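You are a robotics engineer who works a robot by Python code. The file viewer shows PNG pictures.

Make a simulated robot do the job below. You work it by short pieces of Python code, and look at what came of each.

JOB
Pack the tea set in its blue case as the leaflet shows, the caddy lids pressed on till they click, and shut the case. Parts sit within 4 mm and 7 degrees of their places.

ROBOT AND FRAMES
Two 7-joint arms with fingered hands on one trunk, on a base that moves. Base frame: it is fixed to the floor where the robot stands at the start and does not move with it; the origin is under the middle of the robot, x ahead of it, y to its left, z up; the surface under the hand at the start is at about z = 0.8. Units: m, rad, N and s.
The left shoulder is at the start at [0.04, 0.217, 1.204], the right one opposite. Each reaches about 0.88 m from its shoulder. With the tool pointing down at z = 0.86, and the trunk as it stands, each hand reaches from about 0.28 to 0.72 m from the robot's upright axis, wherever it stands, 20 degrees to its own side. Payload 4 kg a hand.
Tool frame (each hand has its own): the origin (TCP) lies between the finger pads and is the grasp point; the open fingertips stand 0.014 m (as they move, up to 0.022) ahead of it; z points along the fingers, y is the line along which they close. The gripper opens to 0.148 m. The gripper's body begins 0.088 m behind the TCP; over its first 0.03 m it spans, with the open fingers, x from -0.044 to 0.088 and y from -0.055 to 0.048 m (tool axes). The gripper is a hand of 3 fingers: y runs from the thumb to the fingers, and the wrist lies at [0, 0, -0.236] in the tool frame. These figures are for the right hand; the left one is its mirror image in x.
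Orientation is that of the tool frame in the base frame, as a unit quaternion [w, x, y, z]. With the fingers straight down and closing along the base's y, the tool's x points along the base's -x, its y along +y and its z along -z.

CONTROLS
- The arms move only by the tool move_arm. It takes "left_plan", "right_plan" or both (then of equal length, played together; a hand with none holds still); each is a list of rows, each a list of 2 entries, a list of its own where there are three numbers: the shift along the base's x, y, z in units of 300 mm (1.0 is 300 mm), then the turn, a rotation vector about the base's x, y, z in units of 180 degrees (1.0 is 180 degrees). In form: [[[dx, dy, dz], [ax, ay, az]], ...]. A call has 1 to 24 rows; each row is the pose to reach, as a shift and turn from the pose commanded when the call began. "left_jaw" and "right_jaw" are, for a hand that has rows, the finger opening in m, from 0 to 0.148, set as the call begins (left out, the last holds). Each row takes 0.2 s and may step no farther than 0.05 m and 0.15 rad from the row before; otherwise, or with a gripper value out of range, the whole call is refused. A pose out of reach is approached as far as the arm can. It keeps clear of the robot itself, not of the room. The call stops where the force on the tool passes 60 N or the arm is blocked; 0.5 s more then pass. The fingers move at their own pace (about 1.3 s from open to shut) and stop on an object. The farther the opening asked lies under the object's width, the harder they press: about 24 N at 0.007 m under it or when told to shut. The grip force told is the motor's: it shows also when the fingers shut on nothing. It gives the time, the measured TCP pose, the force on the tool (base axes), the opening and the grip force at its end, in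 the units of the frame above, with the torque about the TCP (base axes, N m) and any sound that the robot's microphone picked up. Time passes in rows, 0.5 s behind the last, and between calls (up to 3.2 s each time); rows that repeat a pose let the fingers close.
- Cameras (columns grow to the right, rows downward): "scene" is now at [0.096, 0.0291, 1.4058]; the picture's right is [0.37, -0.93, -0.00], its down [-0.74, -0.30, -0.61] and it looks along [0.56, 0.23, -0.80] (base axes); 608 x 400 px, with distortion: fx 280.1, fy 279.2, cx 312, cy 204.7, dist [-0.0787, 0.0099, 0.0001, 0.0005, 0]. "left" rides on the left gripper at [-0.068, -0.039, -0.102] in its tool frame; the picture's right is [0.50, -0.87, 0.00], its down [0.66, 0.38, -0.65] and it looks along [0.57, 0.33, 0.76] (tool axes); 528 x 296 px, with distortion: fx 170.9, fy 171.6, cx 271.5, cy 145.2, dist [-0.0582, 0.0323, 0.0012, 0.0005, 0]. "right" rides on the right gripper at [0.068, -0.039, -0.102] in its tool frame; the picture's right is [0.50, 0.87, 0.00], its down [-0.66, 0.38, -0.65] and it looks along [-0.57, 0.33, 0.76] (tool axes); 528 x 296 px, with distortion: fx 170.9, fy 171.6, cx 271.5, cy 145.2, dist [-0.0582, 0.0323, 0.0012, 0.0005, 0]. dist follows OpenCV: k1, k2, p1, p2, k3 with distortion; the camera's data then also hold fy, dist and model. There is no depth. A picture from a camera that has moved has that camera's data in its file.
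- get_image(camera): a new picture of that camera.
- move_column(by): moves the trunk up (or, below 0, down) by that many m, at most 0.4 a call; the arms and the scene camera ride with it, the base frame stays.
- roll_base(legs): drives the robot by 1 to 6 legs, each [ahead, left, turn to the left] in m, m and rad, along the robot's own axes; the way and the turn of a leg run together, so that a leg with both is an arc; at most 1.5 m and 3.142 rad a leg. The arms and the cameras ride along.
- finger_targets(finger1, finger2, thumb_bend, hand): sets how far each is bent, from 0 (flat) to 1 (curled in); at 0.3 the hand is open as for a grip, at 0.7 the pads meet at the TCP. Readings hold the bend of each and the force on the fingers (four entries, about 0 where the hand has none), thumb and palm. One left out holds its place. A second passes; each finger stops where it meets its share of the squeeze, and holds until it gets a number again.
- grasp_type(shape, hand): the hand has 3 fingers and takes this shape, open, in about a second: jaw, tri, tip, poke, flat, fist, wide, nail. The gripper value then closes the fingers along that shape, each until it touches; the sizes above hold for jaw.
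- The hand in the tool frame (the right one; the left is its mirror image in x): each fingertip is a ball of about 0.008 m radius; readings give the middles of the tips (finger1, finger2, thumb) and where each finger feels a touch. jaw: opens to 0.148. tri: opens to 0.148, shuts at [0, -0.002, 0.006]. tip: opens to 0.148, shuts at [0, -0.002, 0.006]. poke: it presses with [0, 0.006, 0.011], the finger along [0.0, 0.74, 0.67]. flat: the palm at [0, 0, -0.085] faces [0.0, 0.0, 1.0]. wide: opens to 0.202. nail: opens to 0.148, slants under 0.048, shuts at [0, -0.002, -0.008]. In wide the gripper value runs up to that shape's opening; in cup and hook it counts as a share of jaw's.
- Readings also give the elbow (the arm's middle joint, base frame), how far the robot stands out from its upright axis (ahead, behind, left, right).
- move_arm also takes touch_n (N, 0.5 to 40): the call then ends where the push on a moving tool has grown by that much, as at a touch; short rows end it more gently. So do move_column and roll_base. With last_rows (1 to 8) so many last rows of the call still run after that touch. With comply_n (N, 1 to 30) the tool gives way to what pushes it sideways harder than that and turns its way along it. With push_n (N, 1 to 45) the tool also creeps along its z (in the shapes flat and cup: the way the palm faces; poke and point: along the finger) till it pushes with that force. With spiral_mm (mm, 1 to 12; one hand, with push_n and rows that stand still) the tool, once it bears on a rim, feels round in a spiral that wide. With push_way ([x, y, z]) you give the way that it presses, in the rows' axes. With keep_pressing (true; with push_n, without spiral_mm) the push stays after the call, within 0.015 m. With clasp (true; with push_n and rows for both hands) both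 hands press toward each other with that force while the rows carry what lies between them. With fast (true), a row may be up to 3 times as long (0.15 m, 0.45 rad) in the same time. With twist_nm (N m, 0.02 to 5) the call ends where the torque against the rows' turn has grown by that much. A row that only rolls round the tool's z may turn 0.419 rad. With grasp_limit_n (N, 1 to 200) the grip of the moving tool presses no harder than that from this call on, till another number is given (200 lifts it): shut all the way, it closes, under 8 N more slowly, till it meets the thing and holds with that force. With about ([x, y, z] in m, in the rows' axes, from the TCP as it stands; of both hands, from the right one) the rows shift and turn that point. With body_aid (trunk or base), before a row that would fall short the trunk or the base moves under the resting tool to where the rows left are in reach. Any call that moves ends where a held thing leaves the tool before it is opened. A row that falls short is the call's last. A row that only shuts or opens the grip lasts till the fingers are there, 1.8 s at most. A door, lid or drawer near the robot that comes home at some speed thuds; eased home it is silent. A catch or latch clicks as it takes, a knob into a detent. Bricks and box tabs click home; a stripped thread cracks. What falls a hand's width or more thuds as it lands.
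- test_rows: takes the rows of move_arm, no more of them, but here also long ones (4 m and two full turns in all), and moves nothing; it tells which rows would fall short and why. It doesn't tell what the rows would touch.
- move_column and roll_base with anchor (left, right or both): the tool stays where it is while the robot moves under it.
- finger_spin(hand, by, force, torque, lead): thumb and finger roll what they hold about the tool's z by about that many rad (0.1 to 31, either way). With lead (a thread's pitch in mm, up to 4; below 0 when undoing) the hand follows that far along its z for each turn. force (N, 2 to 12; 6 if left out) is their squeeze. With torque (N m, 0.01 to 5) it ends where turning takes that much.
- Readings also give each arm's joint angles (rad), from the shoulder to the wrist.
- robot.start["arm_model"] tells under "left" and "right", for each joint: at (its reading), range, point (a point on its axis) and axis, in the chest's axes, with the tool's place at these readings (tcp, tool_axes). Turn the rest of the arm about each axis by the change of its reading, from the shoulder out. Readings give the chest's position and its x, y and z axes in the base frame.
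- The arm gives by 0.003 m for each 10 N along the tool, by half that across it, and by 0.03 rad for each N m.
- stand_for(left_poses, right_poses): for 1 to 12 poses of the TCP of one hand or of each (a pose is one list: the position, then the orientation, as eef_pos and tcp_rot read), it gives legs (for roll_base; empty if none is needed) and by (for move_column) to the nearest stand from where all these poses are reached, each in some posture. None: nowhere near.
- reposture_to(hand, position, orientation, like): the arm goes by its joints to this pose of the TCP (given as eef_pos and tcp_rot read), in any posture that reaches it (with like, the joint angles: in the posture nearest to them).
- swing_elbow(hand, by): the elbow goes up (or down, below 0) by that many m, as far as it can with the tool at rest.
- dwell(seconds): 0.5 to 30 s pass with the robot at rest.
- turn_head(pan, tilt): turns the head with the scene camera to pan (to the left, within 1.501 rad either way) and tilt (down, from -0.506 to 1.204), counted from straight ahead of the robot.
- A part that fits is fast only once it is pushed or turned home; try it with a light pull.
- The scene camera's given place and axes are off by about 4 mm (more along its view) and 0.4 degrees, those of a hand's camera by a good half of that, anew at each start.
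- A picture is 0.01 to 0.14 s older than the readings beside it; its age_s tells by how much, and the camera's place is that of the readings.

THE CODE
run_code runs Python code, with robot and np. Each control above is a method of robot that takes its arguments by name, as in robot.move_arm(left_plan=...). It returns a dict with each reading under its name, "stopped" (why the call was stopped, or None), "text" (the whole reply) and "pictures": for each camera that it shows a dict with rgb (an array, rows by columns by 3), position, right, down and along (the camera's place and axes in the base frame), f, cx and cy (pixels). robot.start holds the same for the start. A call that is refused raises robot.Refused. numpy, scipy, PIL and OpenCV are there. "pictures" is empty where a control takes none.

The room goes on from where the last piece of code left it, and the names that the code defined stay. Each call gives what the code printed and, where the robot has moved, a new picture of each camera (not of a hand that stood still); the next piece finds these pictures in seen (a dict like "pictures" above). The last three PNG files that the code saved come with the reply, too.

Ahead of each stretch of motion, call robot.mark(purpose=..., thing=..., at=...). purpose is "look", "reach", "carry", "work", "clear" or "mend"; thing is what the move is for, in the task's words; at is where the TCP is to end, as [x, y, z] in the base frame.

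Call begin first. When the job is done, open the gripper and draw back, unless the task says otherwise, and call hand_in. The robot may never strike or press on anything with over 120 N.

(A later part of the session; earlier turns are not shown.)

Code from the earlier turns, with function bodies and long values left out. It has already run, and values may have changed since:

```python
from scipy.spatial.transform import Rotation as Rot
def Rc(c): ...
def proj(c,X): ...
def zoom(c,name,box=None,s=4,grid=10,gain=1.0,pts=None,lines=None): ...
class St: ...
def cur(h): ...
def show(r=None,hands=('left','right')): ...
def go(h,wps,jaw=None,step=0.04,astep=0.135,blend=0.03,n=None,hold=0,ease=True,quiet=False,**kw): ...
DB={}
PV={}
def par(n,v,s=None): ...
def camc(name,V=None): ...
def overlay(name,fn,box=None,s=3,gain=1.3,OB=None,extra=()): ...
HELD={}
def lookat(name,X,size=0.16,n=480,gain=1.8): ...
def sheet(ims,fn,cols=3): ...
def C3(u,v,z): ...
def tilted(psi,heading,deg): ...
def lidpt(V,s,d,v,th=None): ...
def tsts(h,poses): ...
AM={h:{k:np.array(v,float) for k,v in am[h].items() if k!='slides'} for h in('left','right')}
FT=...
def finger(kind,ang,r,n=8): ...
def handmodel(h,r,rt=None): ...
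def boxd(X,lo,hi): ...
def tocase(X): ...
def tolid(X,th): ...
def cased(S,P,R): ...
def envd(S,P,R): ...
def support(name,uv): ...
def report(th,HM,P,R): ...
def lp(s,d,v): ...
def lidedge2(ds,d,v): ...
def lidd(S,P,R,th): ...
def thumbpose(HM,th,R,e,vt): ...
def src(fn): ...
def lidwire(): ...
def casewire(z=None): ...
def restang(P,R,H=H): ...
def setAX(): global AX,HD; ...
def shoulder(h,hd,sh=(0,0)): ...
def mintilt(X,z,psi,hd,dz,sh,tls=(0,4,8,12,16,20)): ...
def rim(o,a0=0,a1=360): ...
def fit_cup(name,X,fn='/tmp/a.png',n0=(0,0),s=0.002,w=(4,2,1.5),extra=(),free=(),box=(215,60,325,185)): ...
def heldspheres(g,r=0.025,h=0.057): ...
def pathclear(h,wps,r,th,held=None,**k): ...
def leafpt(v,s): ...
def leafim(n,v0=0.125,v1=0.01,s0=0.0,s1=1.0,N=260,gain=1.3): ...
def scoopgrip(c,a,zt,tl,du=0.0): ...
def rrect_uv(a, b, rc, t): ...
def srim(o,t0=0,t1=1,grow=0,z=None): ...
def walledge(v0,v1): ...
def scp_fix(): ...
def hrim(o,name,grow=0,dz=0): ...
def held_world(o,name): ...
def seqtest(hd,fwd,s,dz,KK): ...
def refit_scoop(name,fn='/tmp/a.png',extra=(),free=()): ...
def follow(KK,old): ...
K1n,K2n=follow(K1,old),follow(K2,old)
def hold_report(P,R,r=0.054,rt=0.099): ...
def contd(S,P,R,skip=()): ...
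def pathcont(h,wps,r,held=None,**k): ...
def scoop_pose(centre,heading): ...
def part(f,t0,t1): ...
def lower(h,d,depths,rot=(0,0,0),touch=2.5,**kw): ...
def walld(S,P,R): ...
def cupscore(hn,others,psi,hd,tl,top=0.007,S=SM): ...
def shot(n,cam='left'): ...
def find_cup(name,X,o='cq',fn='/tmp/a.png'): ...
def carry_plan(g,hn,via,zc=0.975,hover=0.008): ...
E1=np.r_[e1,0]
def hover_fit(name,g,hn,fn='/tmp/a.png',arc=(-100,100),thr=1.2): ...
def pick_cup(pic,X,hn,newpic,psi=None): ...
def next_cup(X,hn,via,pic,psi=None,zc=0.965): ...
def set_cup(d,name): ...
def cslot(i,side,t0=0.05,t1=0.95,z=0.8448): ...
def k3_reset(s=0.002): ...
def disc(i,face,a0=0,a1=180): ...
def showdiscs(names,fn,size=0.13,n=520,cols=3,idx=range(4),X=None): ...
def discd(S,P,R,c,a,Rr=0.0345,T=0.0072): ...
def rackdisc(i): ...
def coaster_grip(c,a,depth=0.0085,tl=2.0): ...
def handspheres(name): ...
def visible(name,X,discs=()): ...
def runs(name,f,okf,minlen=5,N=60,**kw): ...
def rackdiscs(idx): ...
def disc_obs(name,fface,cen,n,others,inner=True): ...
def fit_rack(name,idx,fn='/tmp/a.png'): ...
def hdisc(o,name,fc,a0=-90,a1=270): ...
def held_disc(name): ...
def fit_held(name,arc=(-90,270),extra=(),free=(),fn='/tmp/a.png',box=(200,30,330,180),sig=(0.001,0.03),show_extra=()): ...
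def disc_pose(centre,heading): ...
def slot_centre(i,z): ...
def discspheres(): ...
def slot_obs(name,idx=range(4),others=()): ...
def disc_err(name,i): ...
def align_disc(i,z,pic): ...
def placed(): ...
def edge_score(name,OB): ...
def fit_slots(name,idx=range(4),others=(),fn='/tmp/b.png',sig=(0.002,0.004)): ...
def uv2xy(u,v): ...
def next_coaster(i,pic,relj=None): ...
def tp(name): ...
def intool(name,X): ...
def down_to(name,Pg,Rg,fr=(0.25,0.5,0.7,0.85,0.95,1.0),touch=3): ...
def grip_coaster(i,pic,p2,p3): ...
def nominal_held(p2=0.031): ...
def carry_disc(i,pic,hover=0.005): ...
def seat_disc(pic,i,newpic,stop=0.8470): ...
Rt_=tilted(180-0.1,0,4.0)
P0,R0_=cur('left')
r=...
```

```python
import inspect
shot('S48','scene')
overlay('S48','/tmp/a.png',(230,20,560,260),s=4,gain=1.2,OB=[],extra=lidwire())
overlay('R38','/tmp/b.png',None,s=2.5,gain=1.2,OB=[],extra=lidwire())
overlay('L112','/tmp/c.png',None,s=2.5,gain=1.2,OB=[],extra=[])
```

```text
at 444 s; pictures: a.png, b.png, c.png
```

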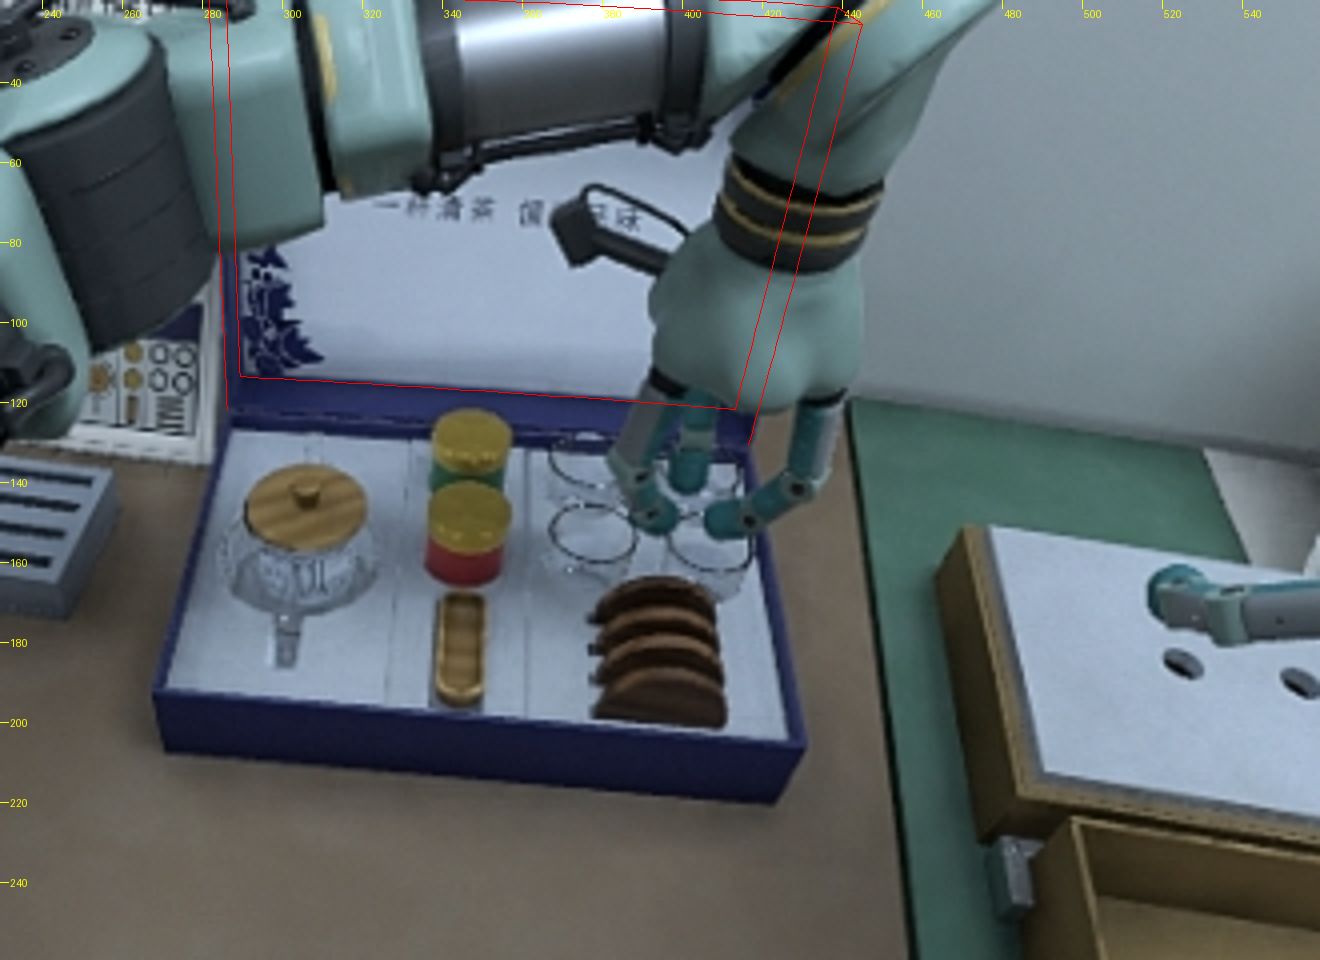

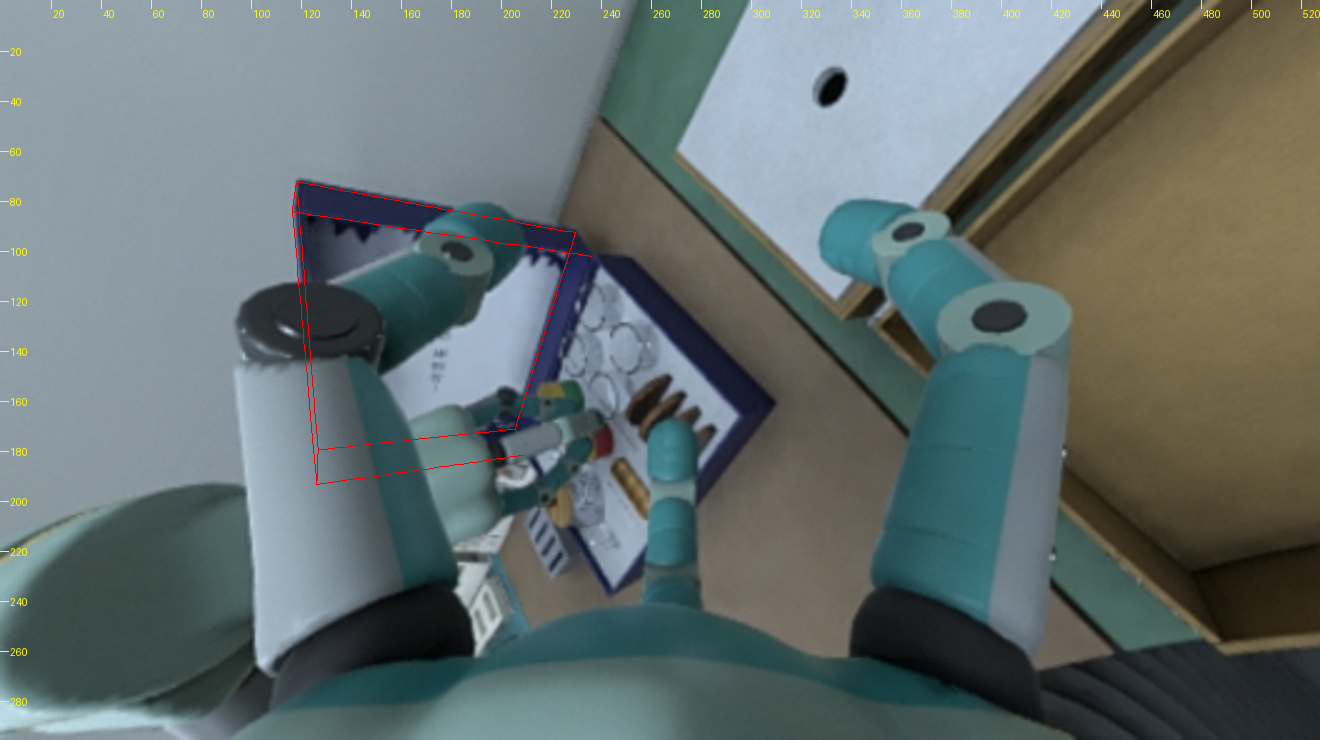

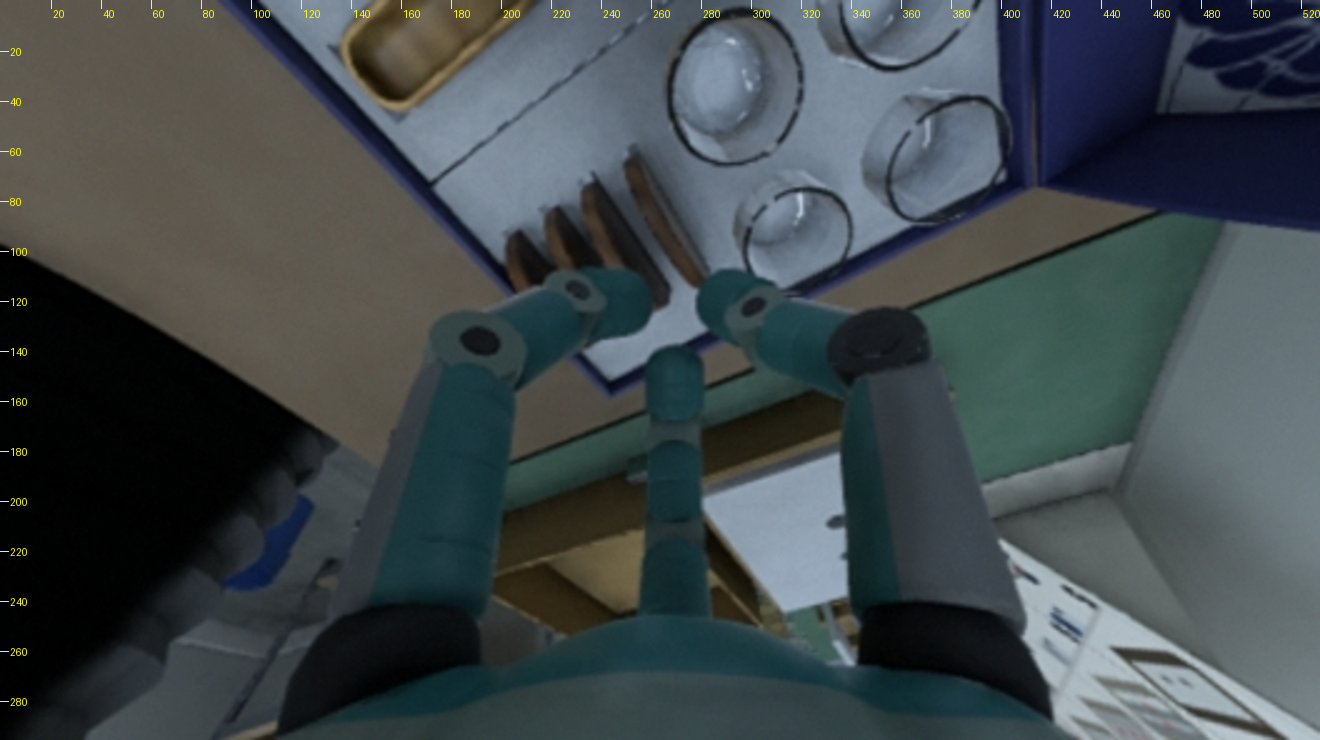

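```python
a=PV['k3.a'];e1=np.array([np.cos(a),np.sin(a),0]);e2=np.array([-np.sin(a),np.cos(a),0]);t=np.linspace(0,np.pi,40)
ex=[]
for i in range(4):
    c=slot_centre(i,0.848)
    for s in(-1,1):
        ex.append(c+s*0.00375*e1+0.0341*(np.cos(t)[:,None]*e2+np.sin(t)[:,None]*[0,0,1.]))
overlay('S48','/tmp/a.png',(360,150,425,210),s=14,gain=1.8,OB=[],extra=ex)
overlay('R38','/tmp/b.png',(240,140,300,195),s=14,gain=1.8,OB=[],extra=ex)
overlay('L112','/tmp/c.png',(190,50,300,135),s=10,gain=1.8,OB=[],extra=ex)
```

```text
at 444 s; pictures: a.png, b.png, c.png
```

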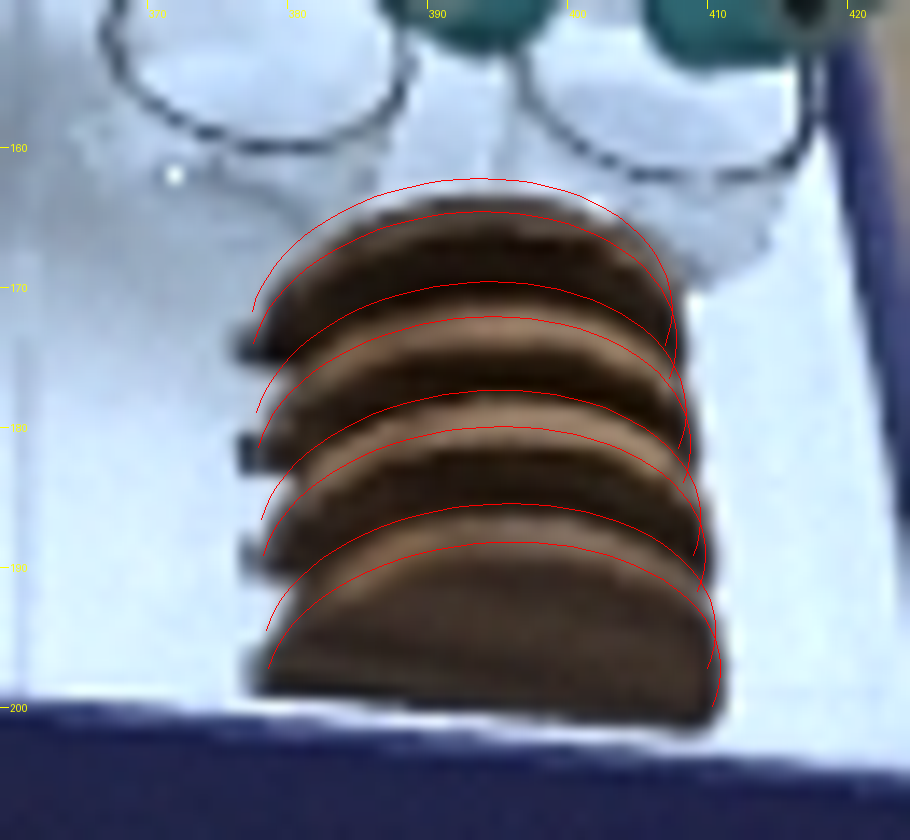

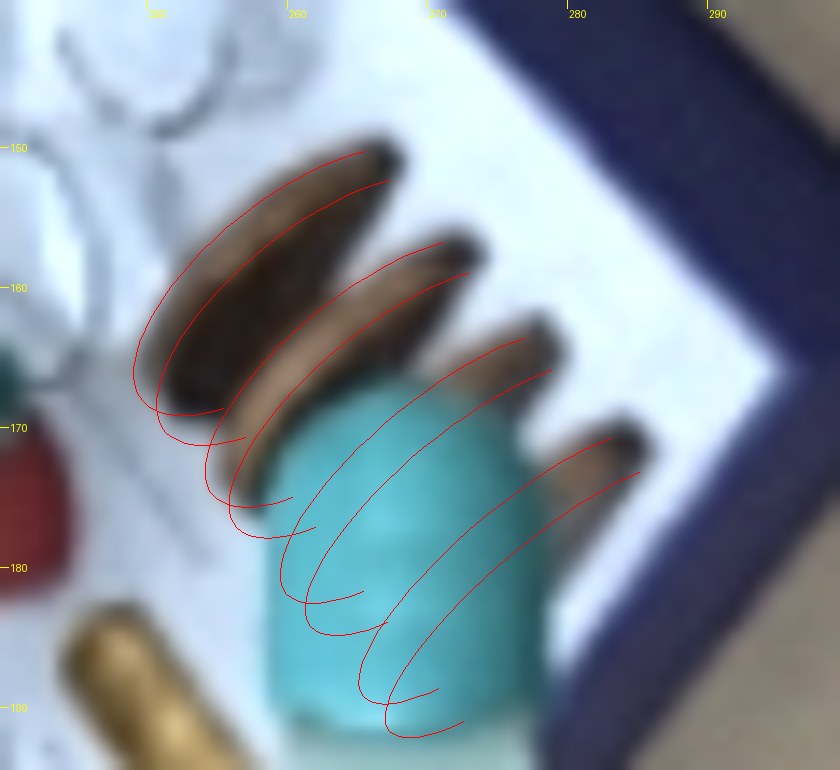

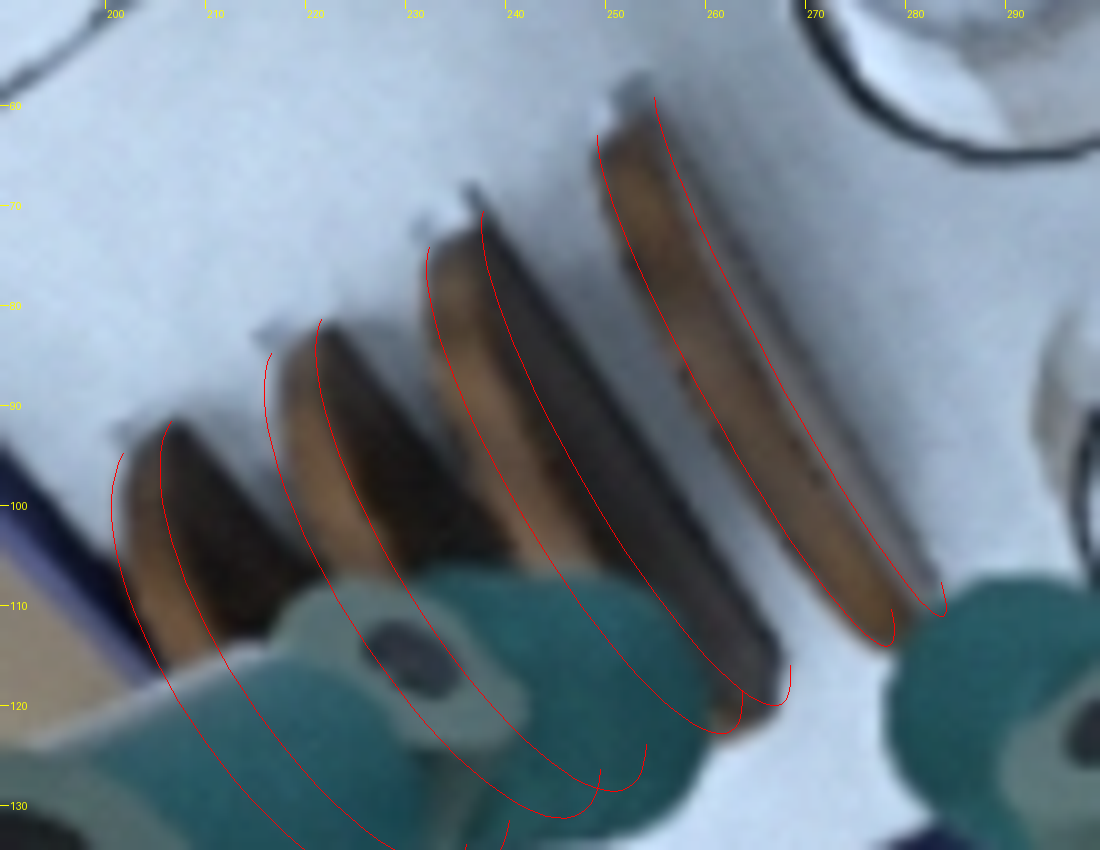

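```python
ims=[]
X=lidpt(PV,PV['lid.L']+0.005,0.01,0)[0]
for n in [k for k in DB if k[0] in 'SRL']:
    try:
        c=camc(n);q=(X-c['position'])@Rc(c)
        if q[2]>0.02 and np.hypot(q[0],q[1])<1.7*q[2]:
            uv=proj(c,X)[0];H,W=np.asarray(c['rgb']).shape[:2]
            if 10<uv[0]<W-10 and 10<uv[1]<H-10: ims.append((n,round(float(np.linalg.norm(q)),2)))
    except Exception as e: pass
print(ims)
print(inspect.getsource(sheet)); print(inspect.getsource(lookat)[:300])
```

```text
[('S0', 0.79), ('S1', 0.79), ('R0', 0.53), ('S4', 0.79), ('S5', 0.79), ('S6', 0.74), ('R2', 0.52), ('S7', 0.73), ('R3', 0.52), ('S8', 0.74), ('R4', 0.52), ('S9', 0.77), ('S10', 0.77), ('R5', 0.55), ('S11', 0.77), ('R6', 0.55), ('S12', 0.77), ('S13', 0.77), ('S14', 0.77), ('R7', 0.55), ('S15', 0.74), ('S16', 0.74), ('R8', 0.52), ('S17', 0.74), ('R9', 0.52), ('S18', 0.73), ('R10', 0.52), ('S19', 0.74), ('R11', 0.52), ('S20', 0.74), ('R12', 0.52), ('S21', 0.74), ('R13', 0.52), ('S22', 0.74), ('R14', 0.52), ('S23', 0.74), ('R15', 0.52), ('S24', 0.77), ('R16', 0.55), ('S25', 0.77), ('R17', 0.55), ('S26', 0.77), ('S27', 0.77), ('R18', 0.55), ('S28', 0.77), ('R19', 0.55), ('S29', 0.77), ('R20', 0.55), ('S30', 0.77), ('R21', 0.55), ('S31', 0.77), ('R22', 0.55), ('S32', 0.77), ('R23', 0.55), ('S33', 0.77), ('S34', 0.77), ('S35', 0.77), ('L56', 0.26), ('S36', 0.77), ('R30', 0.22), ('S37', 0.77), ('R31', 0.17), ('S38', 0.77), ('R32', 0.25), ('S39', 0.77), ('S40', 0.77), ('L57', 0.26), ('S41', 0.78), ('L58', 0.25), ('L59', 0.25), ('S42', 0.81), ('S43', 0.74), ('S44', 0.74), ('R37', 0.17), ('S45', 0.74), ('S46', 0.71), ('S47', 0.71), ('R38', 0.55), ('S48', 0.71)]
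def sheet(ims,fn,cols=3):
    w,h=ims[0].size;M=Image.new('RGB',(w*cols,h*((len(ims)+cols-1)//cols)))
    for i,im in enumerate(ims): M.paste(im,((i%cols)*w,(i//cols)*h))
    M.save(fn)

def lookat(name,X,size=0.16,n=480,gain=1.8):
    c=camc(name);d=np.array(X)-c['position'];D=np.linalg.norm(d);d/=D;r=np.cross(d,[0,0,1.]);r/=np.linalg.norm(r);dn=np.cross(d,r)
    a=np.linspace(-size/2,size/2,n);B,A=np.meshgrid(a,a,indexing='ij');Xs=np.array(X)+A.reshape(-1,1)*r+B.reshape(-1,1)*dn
at 444 s; pictures: none, as the robot has not moved
```

```python
ims=[lookat(n,X,0.12,400,1.5) for n in ['S0','S6','S43','S44','L56','L57','L58','R30','R31','R32','R37','S45']]
sheet(ims,'/tmp/a.png',4)
overlay('R34','/tmp/b.png',None,s=2.2,gain=1.3,OB=[])
overlay('R36','/tmp/c.png',None,s=2.2,gain=1.3,OB=[])
```

```text
at 444 s; pictures: a.png, b.png, c.png
```

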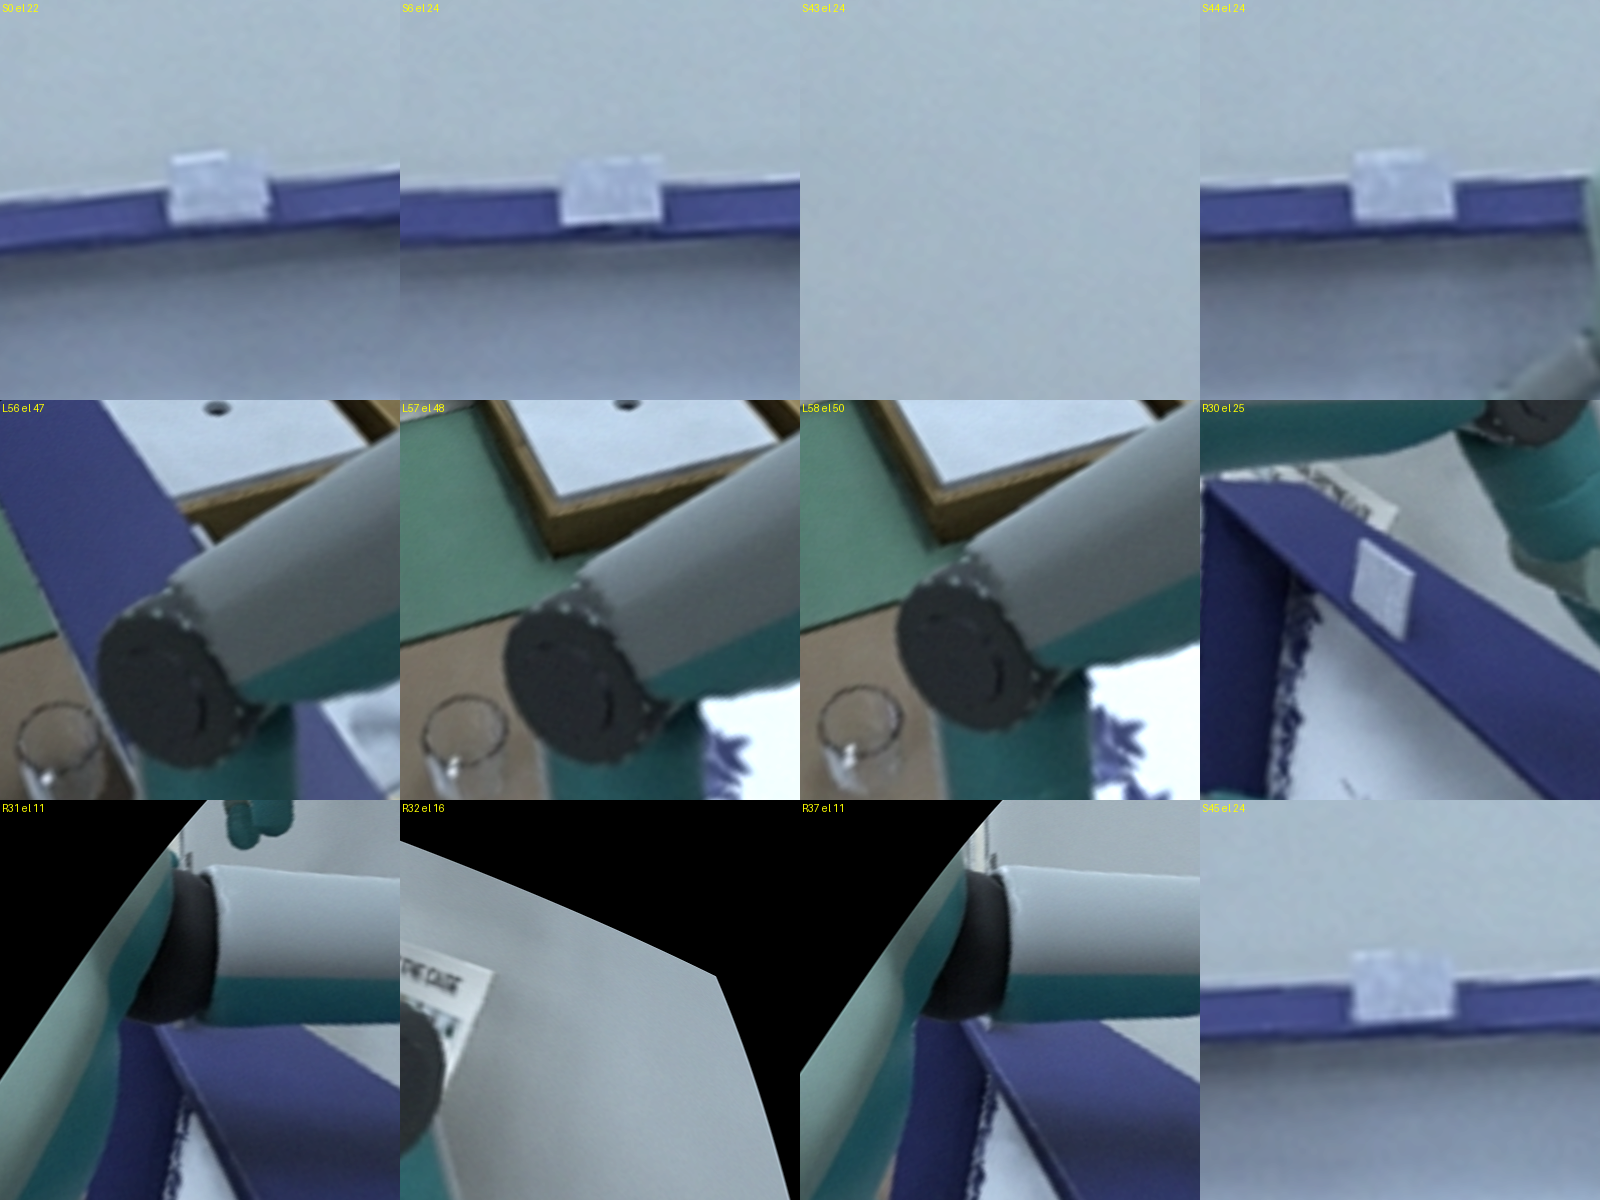

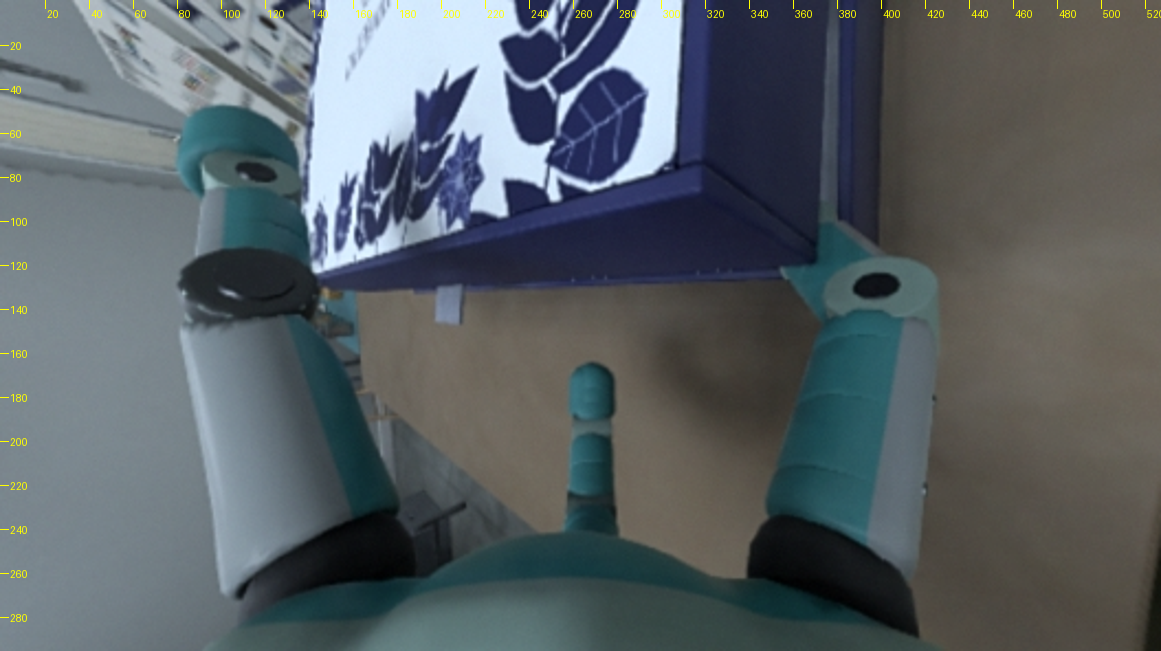

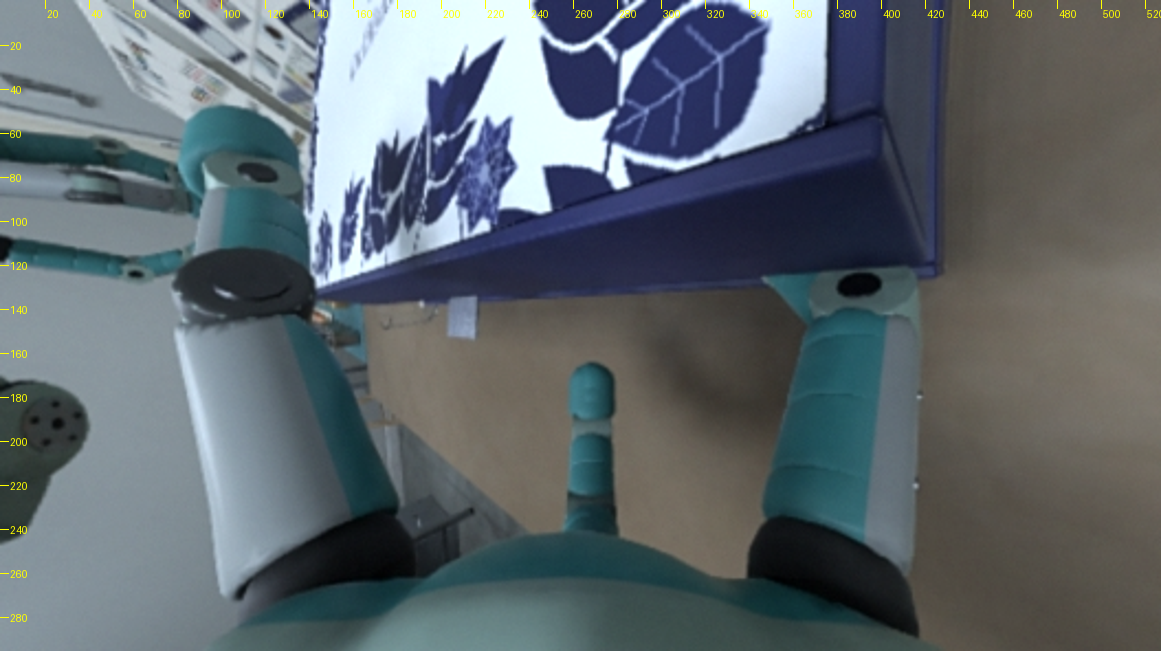

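```python
def tabwire(d=0.004,e=0.02,w=0.015,th=None):
    L=PV['lid.L'];return [lidpt(PV,[L,L+e,L+e,L,L],d,np.array([-w,-w,w,w,-w]),th)]
for n,fn,hw in (('R30','/tmp/a.png',40),('S45','/tmp/b.png',20),('R37','/tmp/c.png',40)):
    uv=proj(camc(n),X)[0].astype(int);box=(max(uv[0]-hw,0),max(uv[1]-hw,0),uv[0]+hw,uv[1]+hw);print(n,box)
    overlay(n,fn,box,s=450/hw,gain=1.5,OB=[],extra=lidwire()+tabwire())
```

```text
R30 (np.int64(164), np.int64(116), np.int64(244), np.int64(196))
S45 (np.int64(338), np.int64(36), np.int64(378), np.int64(76))
R37 (np.int64(133), np.int64(193), np.int64(213), np.int64(273))
at 444 s; pictures: a.png, b.png, c.png
```

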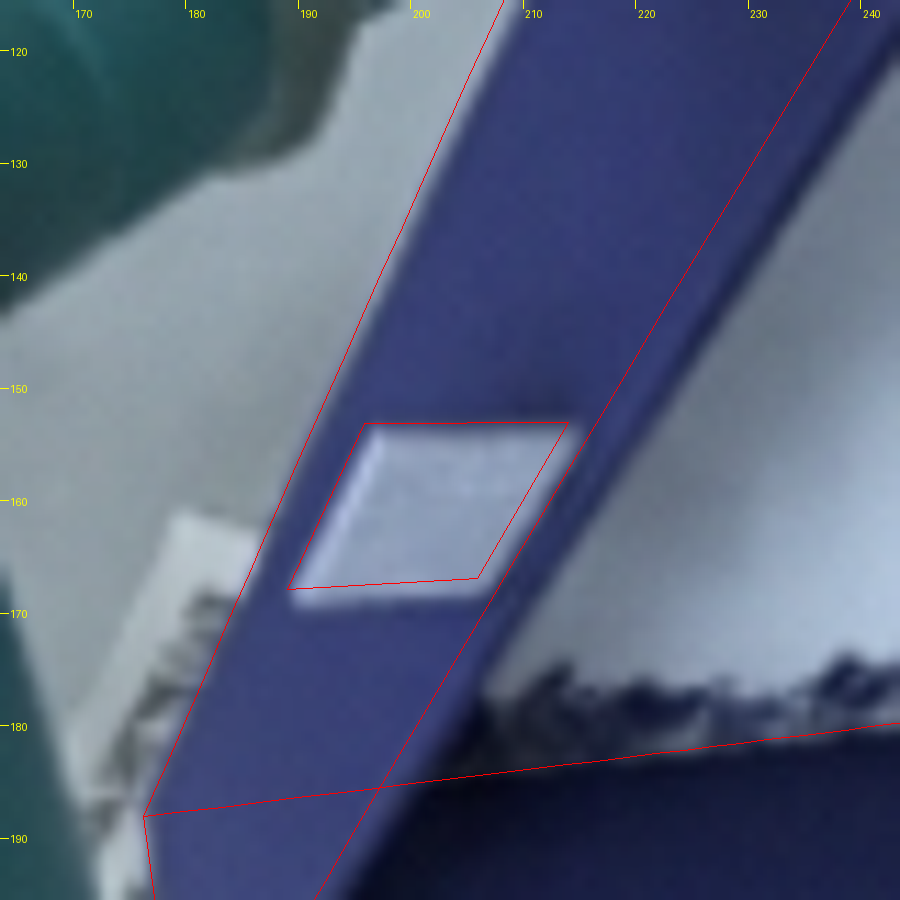

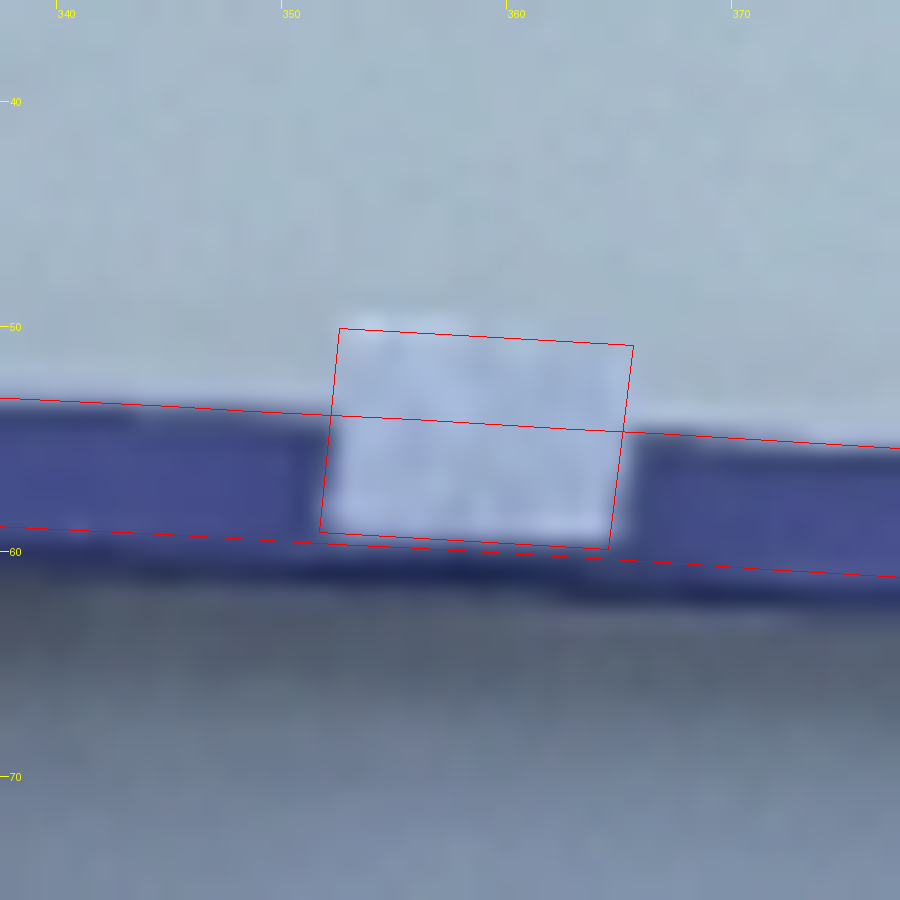

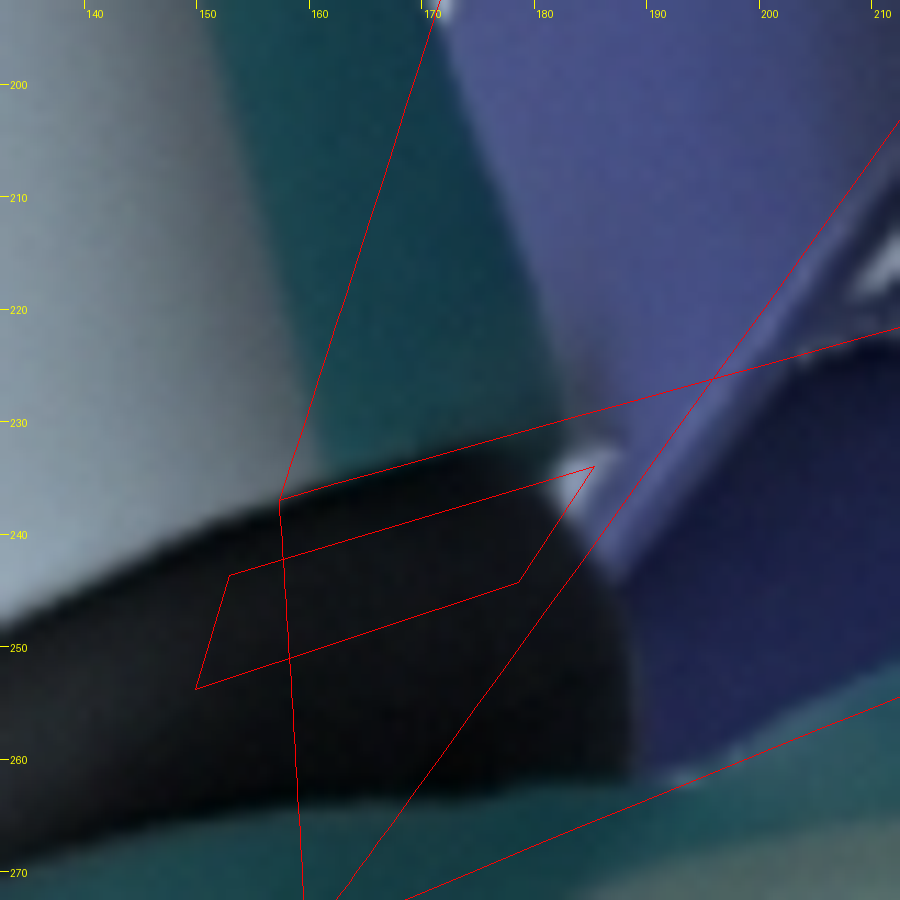

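```python
def lidd(S,P,R,th,tab=True):
    Y=tolid(P+R.apply(S[:,:3]),th);L,W,D=PV['lid.L'],.1732,PV['lid.D']
    B=[boxd(Y,(0,-W,D-.004),(L,W,D)),boxd(Y,(L-.004,-W,0),(L,W,D)),boxd(Y,(0,-W,0),(L,-W+.004,D)),boxd(Y,(0,W-.004,0),(L,W,D)),boxd(Y,(0,-W,0),(.004,W,D))]
    if tab: B.append(boxd(Y,(L,-.015,0.003),(L+.02,.015,.005)))
    return np.min(B,axis=0)-S[:,3]
print(robot.start['arm_model']['left'].keys() if isinstance(robot.start['arm_model']['left'],dict) else '')
print({h:np.round(AM[h]['range'],2).tolist() for h in AM} if 'range' in AM['left'] else AM['left'].keys())
show()
def Rht(hd,tilt,roll=0):
    # tool z heading hd (deg, base), tilt from straight down; thumb on the far/upper side
    return Rot.from_euler('z',hd,degrees=True)*Rot.from_euler('y',-tilt,degrees=True)*Rot.from_matrix(np.array([[0,-1,0],[-1,0,0],[0,0,-1.]]))*Rot.from_euler('z',roll,degrees=True)
print(np.round(Rht(22,51).as_matrix(),3))
for P,R in K1n+K2n:
    z=R.as_matrix()[:,2];print(np.round(tocase(P[None])[0],3),'hd %.0f tilt %.0f'%(np.degrees(np.arctan2(z[1],z[0])),np.degrees(np.arccos(-z[2]))),end=' ');hold_report(P,R)
print(FT)
```

```text
dict_keys(['at', 'range', 'point', 'axis', 'slides', 'tcp', 'tool_axes'])
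{'left': [[-1.15, 2.97], [-0.4, 2.57], [-2.57, 2.57], [0.03, 2.51], [-2.86, 2.86], [-2.86, 2.86], [-3.0, 3.0]], 'right': [[-1.15, 2.97], [-0.4, 2.57], [-2.57, 2.57], [0.03, 2.51], [-2.86, 2.86], [-2.86, 2.86], [-3.0, 3.0]]}
t 444.2 stopped: None base [0.0777, -0.1099, 0.045] chest [0.0827, -0.1091, 1.117]
  left [0.646, -0.057, 0.9461] yaw -161.7 z [ 0.08   0.026 -0.996] F [-0.1, -1.1, -0.2] M [0.0, 0.0, 0.0] gap 0.015 gf 0.0 bend [0.65, 0.66, 0.66] ff [0.0, 0.1, 0.1, 0.0, 0.0, 0.1]
    tips [[-0.0141, 0.0087, 0.0062], [0.0138, 0.0071, 0.0055], [-0.0007, -0.0172, 0.0062]] q [1.616, 0.188, -1.421, 1.323, -2.388, 2.129, 0.665]
  right [0.6008, -0.2928, 1.0477] yaw -170.4 z [ 0.76   0.167 -0.628] F [-0.3, 0.3, 0.1] M [0.0, 0.0, -0.03] gap 0.0963 gf 0.1 bend [0.44, 0.44, 0.44] ff [0.0, 0.1, 0.1, 0.1, 0.0, 0.0]
    tips [[0.0484, 0.0282, 0.0052], [-0.0482, 0.0277, 0.0063], [-0.0004, -0.056, 0.0057]] q [2.129, 0.976, -1.927, 2.403, -2.573, 1.393, 1.068]
   ["left joints allow a turn about the tool's z of: [3.84, -2.618]", 'stops so far: 1']
[[ 0.375 -0.583  0.721]
 [-0.927 -0.236  0.291]
 [ 0.    -0.777 -0.629]]
[ 0.199 -0.088  1.045] hd 23 tilt 51 rest 98.2 thumb -1.0 F [ 0.17  -0.135  0.041] T [ 0.28  -0.087  0.103] {'thumb': 25, 'fcam': 0, 'ffar': 5, 'body': 21, 'cam': 28} wall 17
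[ 0.156 -0.089  1.06 ] hd 24 tilt 43 rest 84.5 thumb -1.0 F [ 0.177 -0.136  0.036] T [ 0.255 -0.085  0.133] {'thumb': 35, 'fcam': -1, 'ffar': 3, 'body': 18, 'cam': 43} wall 51
[ 0.102 -0.089  1.07 ] hd 24 tilt 35 rest 75.8 thumb -1.0 F [ 0.196 -0.137  0.011] T [ 0.243 -0.085  0.126] {'thumb': 42, 'fcam': 0, 'ffar': 4, 'body': 44, 'cam': 62} wall 97
[ 0.055 -0.091  1.072] hd 26 tilt 29 rest 67.0 thumb 81.2 F [ 0.215 -0.139 -0.003] T [ 0.23  -0.083  0.119] {'thumb': 43, 'fcam': -1, 'ffar': 7, 'body': 63, 'cam': 71} wall 140
[ 0.024 -0.089  1.063] hd 31 tilt 30 rest 61.0 thumb 72.2 F [ 0.218 -0.139 -0.006] T [ 0.226 -0.071  0.109] {'thumb': 37, 'fcam': -1, 'ffar': 17, 'body': 67, 'cam': 69} wall 174
[-0.018 -0.094  1.042] hd 41 tilt 34 rest 52.0 thumb 59.5 F [ 0.218 -0.144 -0.011] T [ 0.225 -0.062  0.095] {'thumb': 28, 'fcam': 0, 'ffar': 31, 'body': 65, 'cam': 61} wall 224
[-0.058 -0.093  1.014] hd 49 tilt 39 rest 42.0 thumb 47.5 F [ 0.22  -0.142 -0.015] T [ 0.227 -0.053  0.085] {'thumb': 22, 'fcam': 0, 'ffar': 39, 'body': 62, 'cam': 53} wall 274
[-0.094 -0.094  0.972] hd 56 tilt 44 rest 30.0 thumb 34.2 F [ 0.222 -0.14  -0.02 ] T [ 0.227 -0.048  0.077] {'thumb': 17, 'fcam': -1, 'ffar': 46, 'body': 54, 'cam': 42} wall 319
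[-0.116 -0.095  0.929] hd 61 tilt 49 rest 19.0 thumb 22.5 F [ 0.223 -0.139 -0.025] T [ 0.226 -0.049  0.074] {'thumb': 14, 'fcam': 0, 'ffar': 50, 'body': 45, 'cam': 33} wall 351
[-0.126 -0.097  0.896] hd 63 tilt 53 rest 11.0 thumb 14.5 F [ 0.224 -0.139 -0.029] T [ 0.222 -0.052  0.074] {'thumb': 14, 'fcam': 0, 'ffar': 50, 'body': 37, 'cam': 27} wall 365
{'r': [0.016, 0.029, 0.041, 0.057, 0.07, 0.082, 0.105], 't': [(0.0503, -0.0444, 0.0299, -0.0168), (0.0573, -0.0448, 0.0375, -0.0173), (0.0635, -0.0471, 0.0486, -0.0186), (0.0675, -0.051, 0.0595, -0.0215), (0.069, -0.053, 0.0689, -0.0213), (0.07, -0.052, 0.078, -0.018), (0.078, -0.055, 0.094, -0.026)], 'f': [(0.0468, -0.0411, 0.0343, -0.0111), (0.057, -0.045, 0.0471, -0.0136), (0.0598, -0.0449, 0.0529, -0.0127), (0.0629, -0.0486, 0.0629, -0.0161), (0.0657, -0.0513, 0.0707, -0.0188), (0.0683, -0.05, 0.0792, -0.018), (0.076, -0.053, 0.094, -0.026)]}
at 444 s; pictures: none, as the robot has not moved
```

```python
CH=np.degrees(PV['case.a'])
def rep(h,P,R,r=0.054,rt=0.054,ret=False):
    H=handmodel(h,r,rt);H['fcam']=finger('f',150 if h=='left' else 30,r,24);H['thumb']=finger('t',-90,rt,24);S=H['fcam'];ths=np.arange(-4,104,0.2)
    def rest(S,tab):
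        f=np.array([lidd(S,P,R,t_,tab).min() for t_ in ths]);return ths[np.where(f<0)[0].max()] if (f<0).any() else -9
    th=rest(S,True);th0=max(rest(S,False),rest(H['ffar'],False))
    tb=np.array([lidd(H['thumb'],P,R,t_).min() for t_ in ths]);hi=ths[(ths>th-6)&(tb<0)];hi=hi.min() if len(hi) else -1
    i=lidd(S,P,R,th).argmin();Xs=P+R.apply(S[:,:3]);lam=np.linalg.norm(Xs[i]-Xs[-1])
    j=lidd(H['thumb'],P,R,hi).argmin();lt_=np.linalg.norm(H['thumb'][j,:3]-H['thumb'][-1,:3])
    A=np.vstack(list(H.values()));w,l,t=envd(A,P,R)
    print('rest %.1f (no tab %.1f) thumb %.1f lamT %.0f|'%(th,th0,hi,lt_*1e3),'contact',np.round(tolid(Xs[i:i+1],th)[0]*1e3).astype(int),'lam %.0f'%(lam*1e3),'tip',np.round(tolid(Xs[-1:],th)[0]*1e3).astype(int),{k:round(lidd(v,P,R,max(th,0)).min()*1e3) for k,v in H.items() if k!='fcam'},'case %.0f wall %.0f leaf %.0f'%(cased(A,P,R).min()*1e3,w.min()*1e3,l.min()*1e3))
    if ret: return th,hi
KL1=[]
for P,R in K1n:
    z=R.as_matrix()[:,2];hd=np.degrees(np.arctan2(z[1],z[0]));tl=np.degrees(np.arccos(-z[2]));y=tocase(P[None])[0]
    Rl=Rht(2*CH-hd,tl);Pl=C3(y[0],-y[1]-0.139,y[2]);KL1.append((Pl,Rl));print(np.round(Pl,3),'hd %.0f tilt %.0f'%(2*CH-hd,tl));rep('left',Pl,Rl)
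def tabpose(th,R,lam,r=0.054,vt=0.0):
    S=finger('f',150,r,24);cs=np.r_[0,np.cumsum(np.linalg.norm(np.diff(S[::-1,:3],axis=0),axis=1))];pt=np.array([np.interp(lam,cs,S[::-1,k]) for k in range(3)])
    for d in np.arange(-0.05,0.02,0.0002):
        P=lidpt(PV,PV['lid.L']+0.02,d,vt,np.radians(th))[0]-R.apply(pt)
        if lidd(S,P,R,th).min()<=0: return P
KL2=[]
for th,hd,tl,lam in [(52,2,35,0.05),(42,-3,41,0.05),(30,-9,48,0.048),(19,-13,54,0.044),(11,-15,58,0.036),(5,-16,60,0.02),(0,-16,60,0.009)]:
    R=Rht(hd,tl);P=tabpose(th,R,lam);KL2.append((P,R));print(th,np.round(P,3));rep('left',P,R,0.054,0.099)
P0,R0=KL1[0]
ent=[(P0+R0.apply(o),R0) for o in ([0,-0.012,-0.09],[0,-0.012,-0.02])]
print(tsts('left',ent+KL1+KL2))
```

```text
[0.856 0.063 1.045] hd 14 tilt 51
rest 98.4 (no tab 98.4) thumb 100.0 lamT 18| contact [172  -4  41] lam 0 tip [172  -4  41] {'thumb': 3, 'ffar': 6, 'body': 19, 'cam': 16} case 170 wall 49 leaf 180
[0.815 0.05  1.06 ] hd 13 tilt 43
rest 85.0 (no tab 85.0) thumb 91.0 lamT 19| contact [237   1 -10] lam 75 tip [178  -2  35] {'thumb': 19, 'ffar': 7, 'body': 5, 'cam': 27} case 176 wall 87 leaf 198
[0.764 0.034 1.07 ] hd 13 tilt 35
rest 76.2 (no tab 76.2) thumb 80.2 lamT 18| contact [239   8 -10] lam 48 tip [197  -1  11] {'thumb': 15, 'ffar': 8, 'body': 27, 'cam': 49} case 192 wall 137 leaf 230
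[0.718 0.02  1.072] hd 11 tilt 29
rest 67.6 (no tab 67.6) thumb 70.2 lamT 18| contact [242   9  -9] lam 29 tip [215   1  -3] {'thumb': 10, 'ffar': 11, 'body': 44, 'cam': 66} case 201 wall 182 leaf 260
[0.689 0.009 1.063] hd 6 tilt 30
rest 61.2 (no tab 61.2) thumb 62.2 lamT 0| contact [247  10  -9] lam 30 tip [218   0  -7] {'thumb': 4, 'ffar': 18, 'body': 47, 'cam': 68} case 191 wall 213 leaf 274
52 [ 0.659 -0.018  1.044]
rest 52.0 (no tab 52.0) thumb 61.4 lamT 13| contact [248  -4  -9] lam 30 tip [220 -16  -9] {'thumb': 33, 'ffar': 23, 'body': 49, 'cam': 65} case 171 wall 215 leaf 299
42 [ 0.625 -0.033  1.017]
rest 42.0 (no tab 41.6) thumb 49.8 lamT 16| contact [269   1  -7] lam 52 tip [222 -19 -13] {'thumb': 30, 'ffar': 28, 'body': 49, 'cam': 59} case 138 wall 259 leaf 312
30 [ 0.588 -0.048  0.978]
rest 30.0 (no tab 29.0) thumb 36.8 lamT 13| contact [271   2  -7] lam 52 tip [227 -24 -18] {'thumb': 28, 'ffar': 35, 'body': 51, 'cam': 54} case 93 wall 308 leaf 321
19 [ 0.562 -0.056  0.939]
rest 19.0 (no tab 17.4) thumb 25.8 lamT 10| contact [272   3  -6] lam 49 tip [233 -25 -20] {'thumb': 28, 'ffar': 41, 'body': 53, 'cam': 49} case 55 wall 344 leaf 323
11 [ 0.545 -0.058  0.91 ]
rest 11.0 (no tab 9.2) thumb 18.6 lamT 5| contact [272   3  -6] lam 42 tip [242 -23 -19] {'thumb': 31, 'ffar': 46, 'body': 59, 'cam': 50} case 23 wall 367 leaf 322
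5 [ 0.527 -0.054  0.892]
rest 5.0 (no tab 1.4) thumb 14.0 lamT 0| contact [273   5  -4] lam 28 tip [255 -15 -13] {'thumb': 37, 'ffar': 55, 'body': 71, 'cam': 58} case 6 wall 386 leaf 323
0 [ 0.518 -0.049  0.873]
rest 0.0 (no tab -9.0) thumb 9.2 lamT 0| contact [272   6  -4] lam 17 tip [262  -7 -10] {'thumb': 38, 'ffar': 60, 'body': 75, 'cam': 60} case 6 wall 394 leaf 320
left hand would fall short: row 11, 12, 13, 14 (row 11: joint 5 at its end (1 is at the shoulder); short by 0.029 m and 0.07 rad; the last pose is in reach with the trunk moved by 0.05 m; with body_aid the robot looks for a place from which the rows are in reach)
at 444 s; pictures: scene
```

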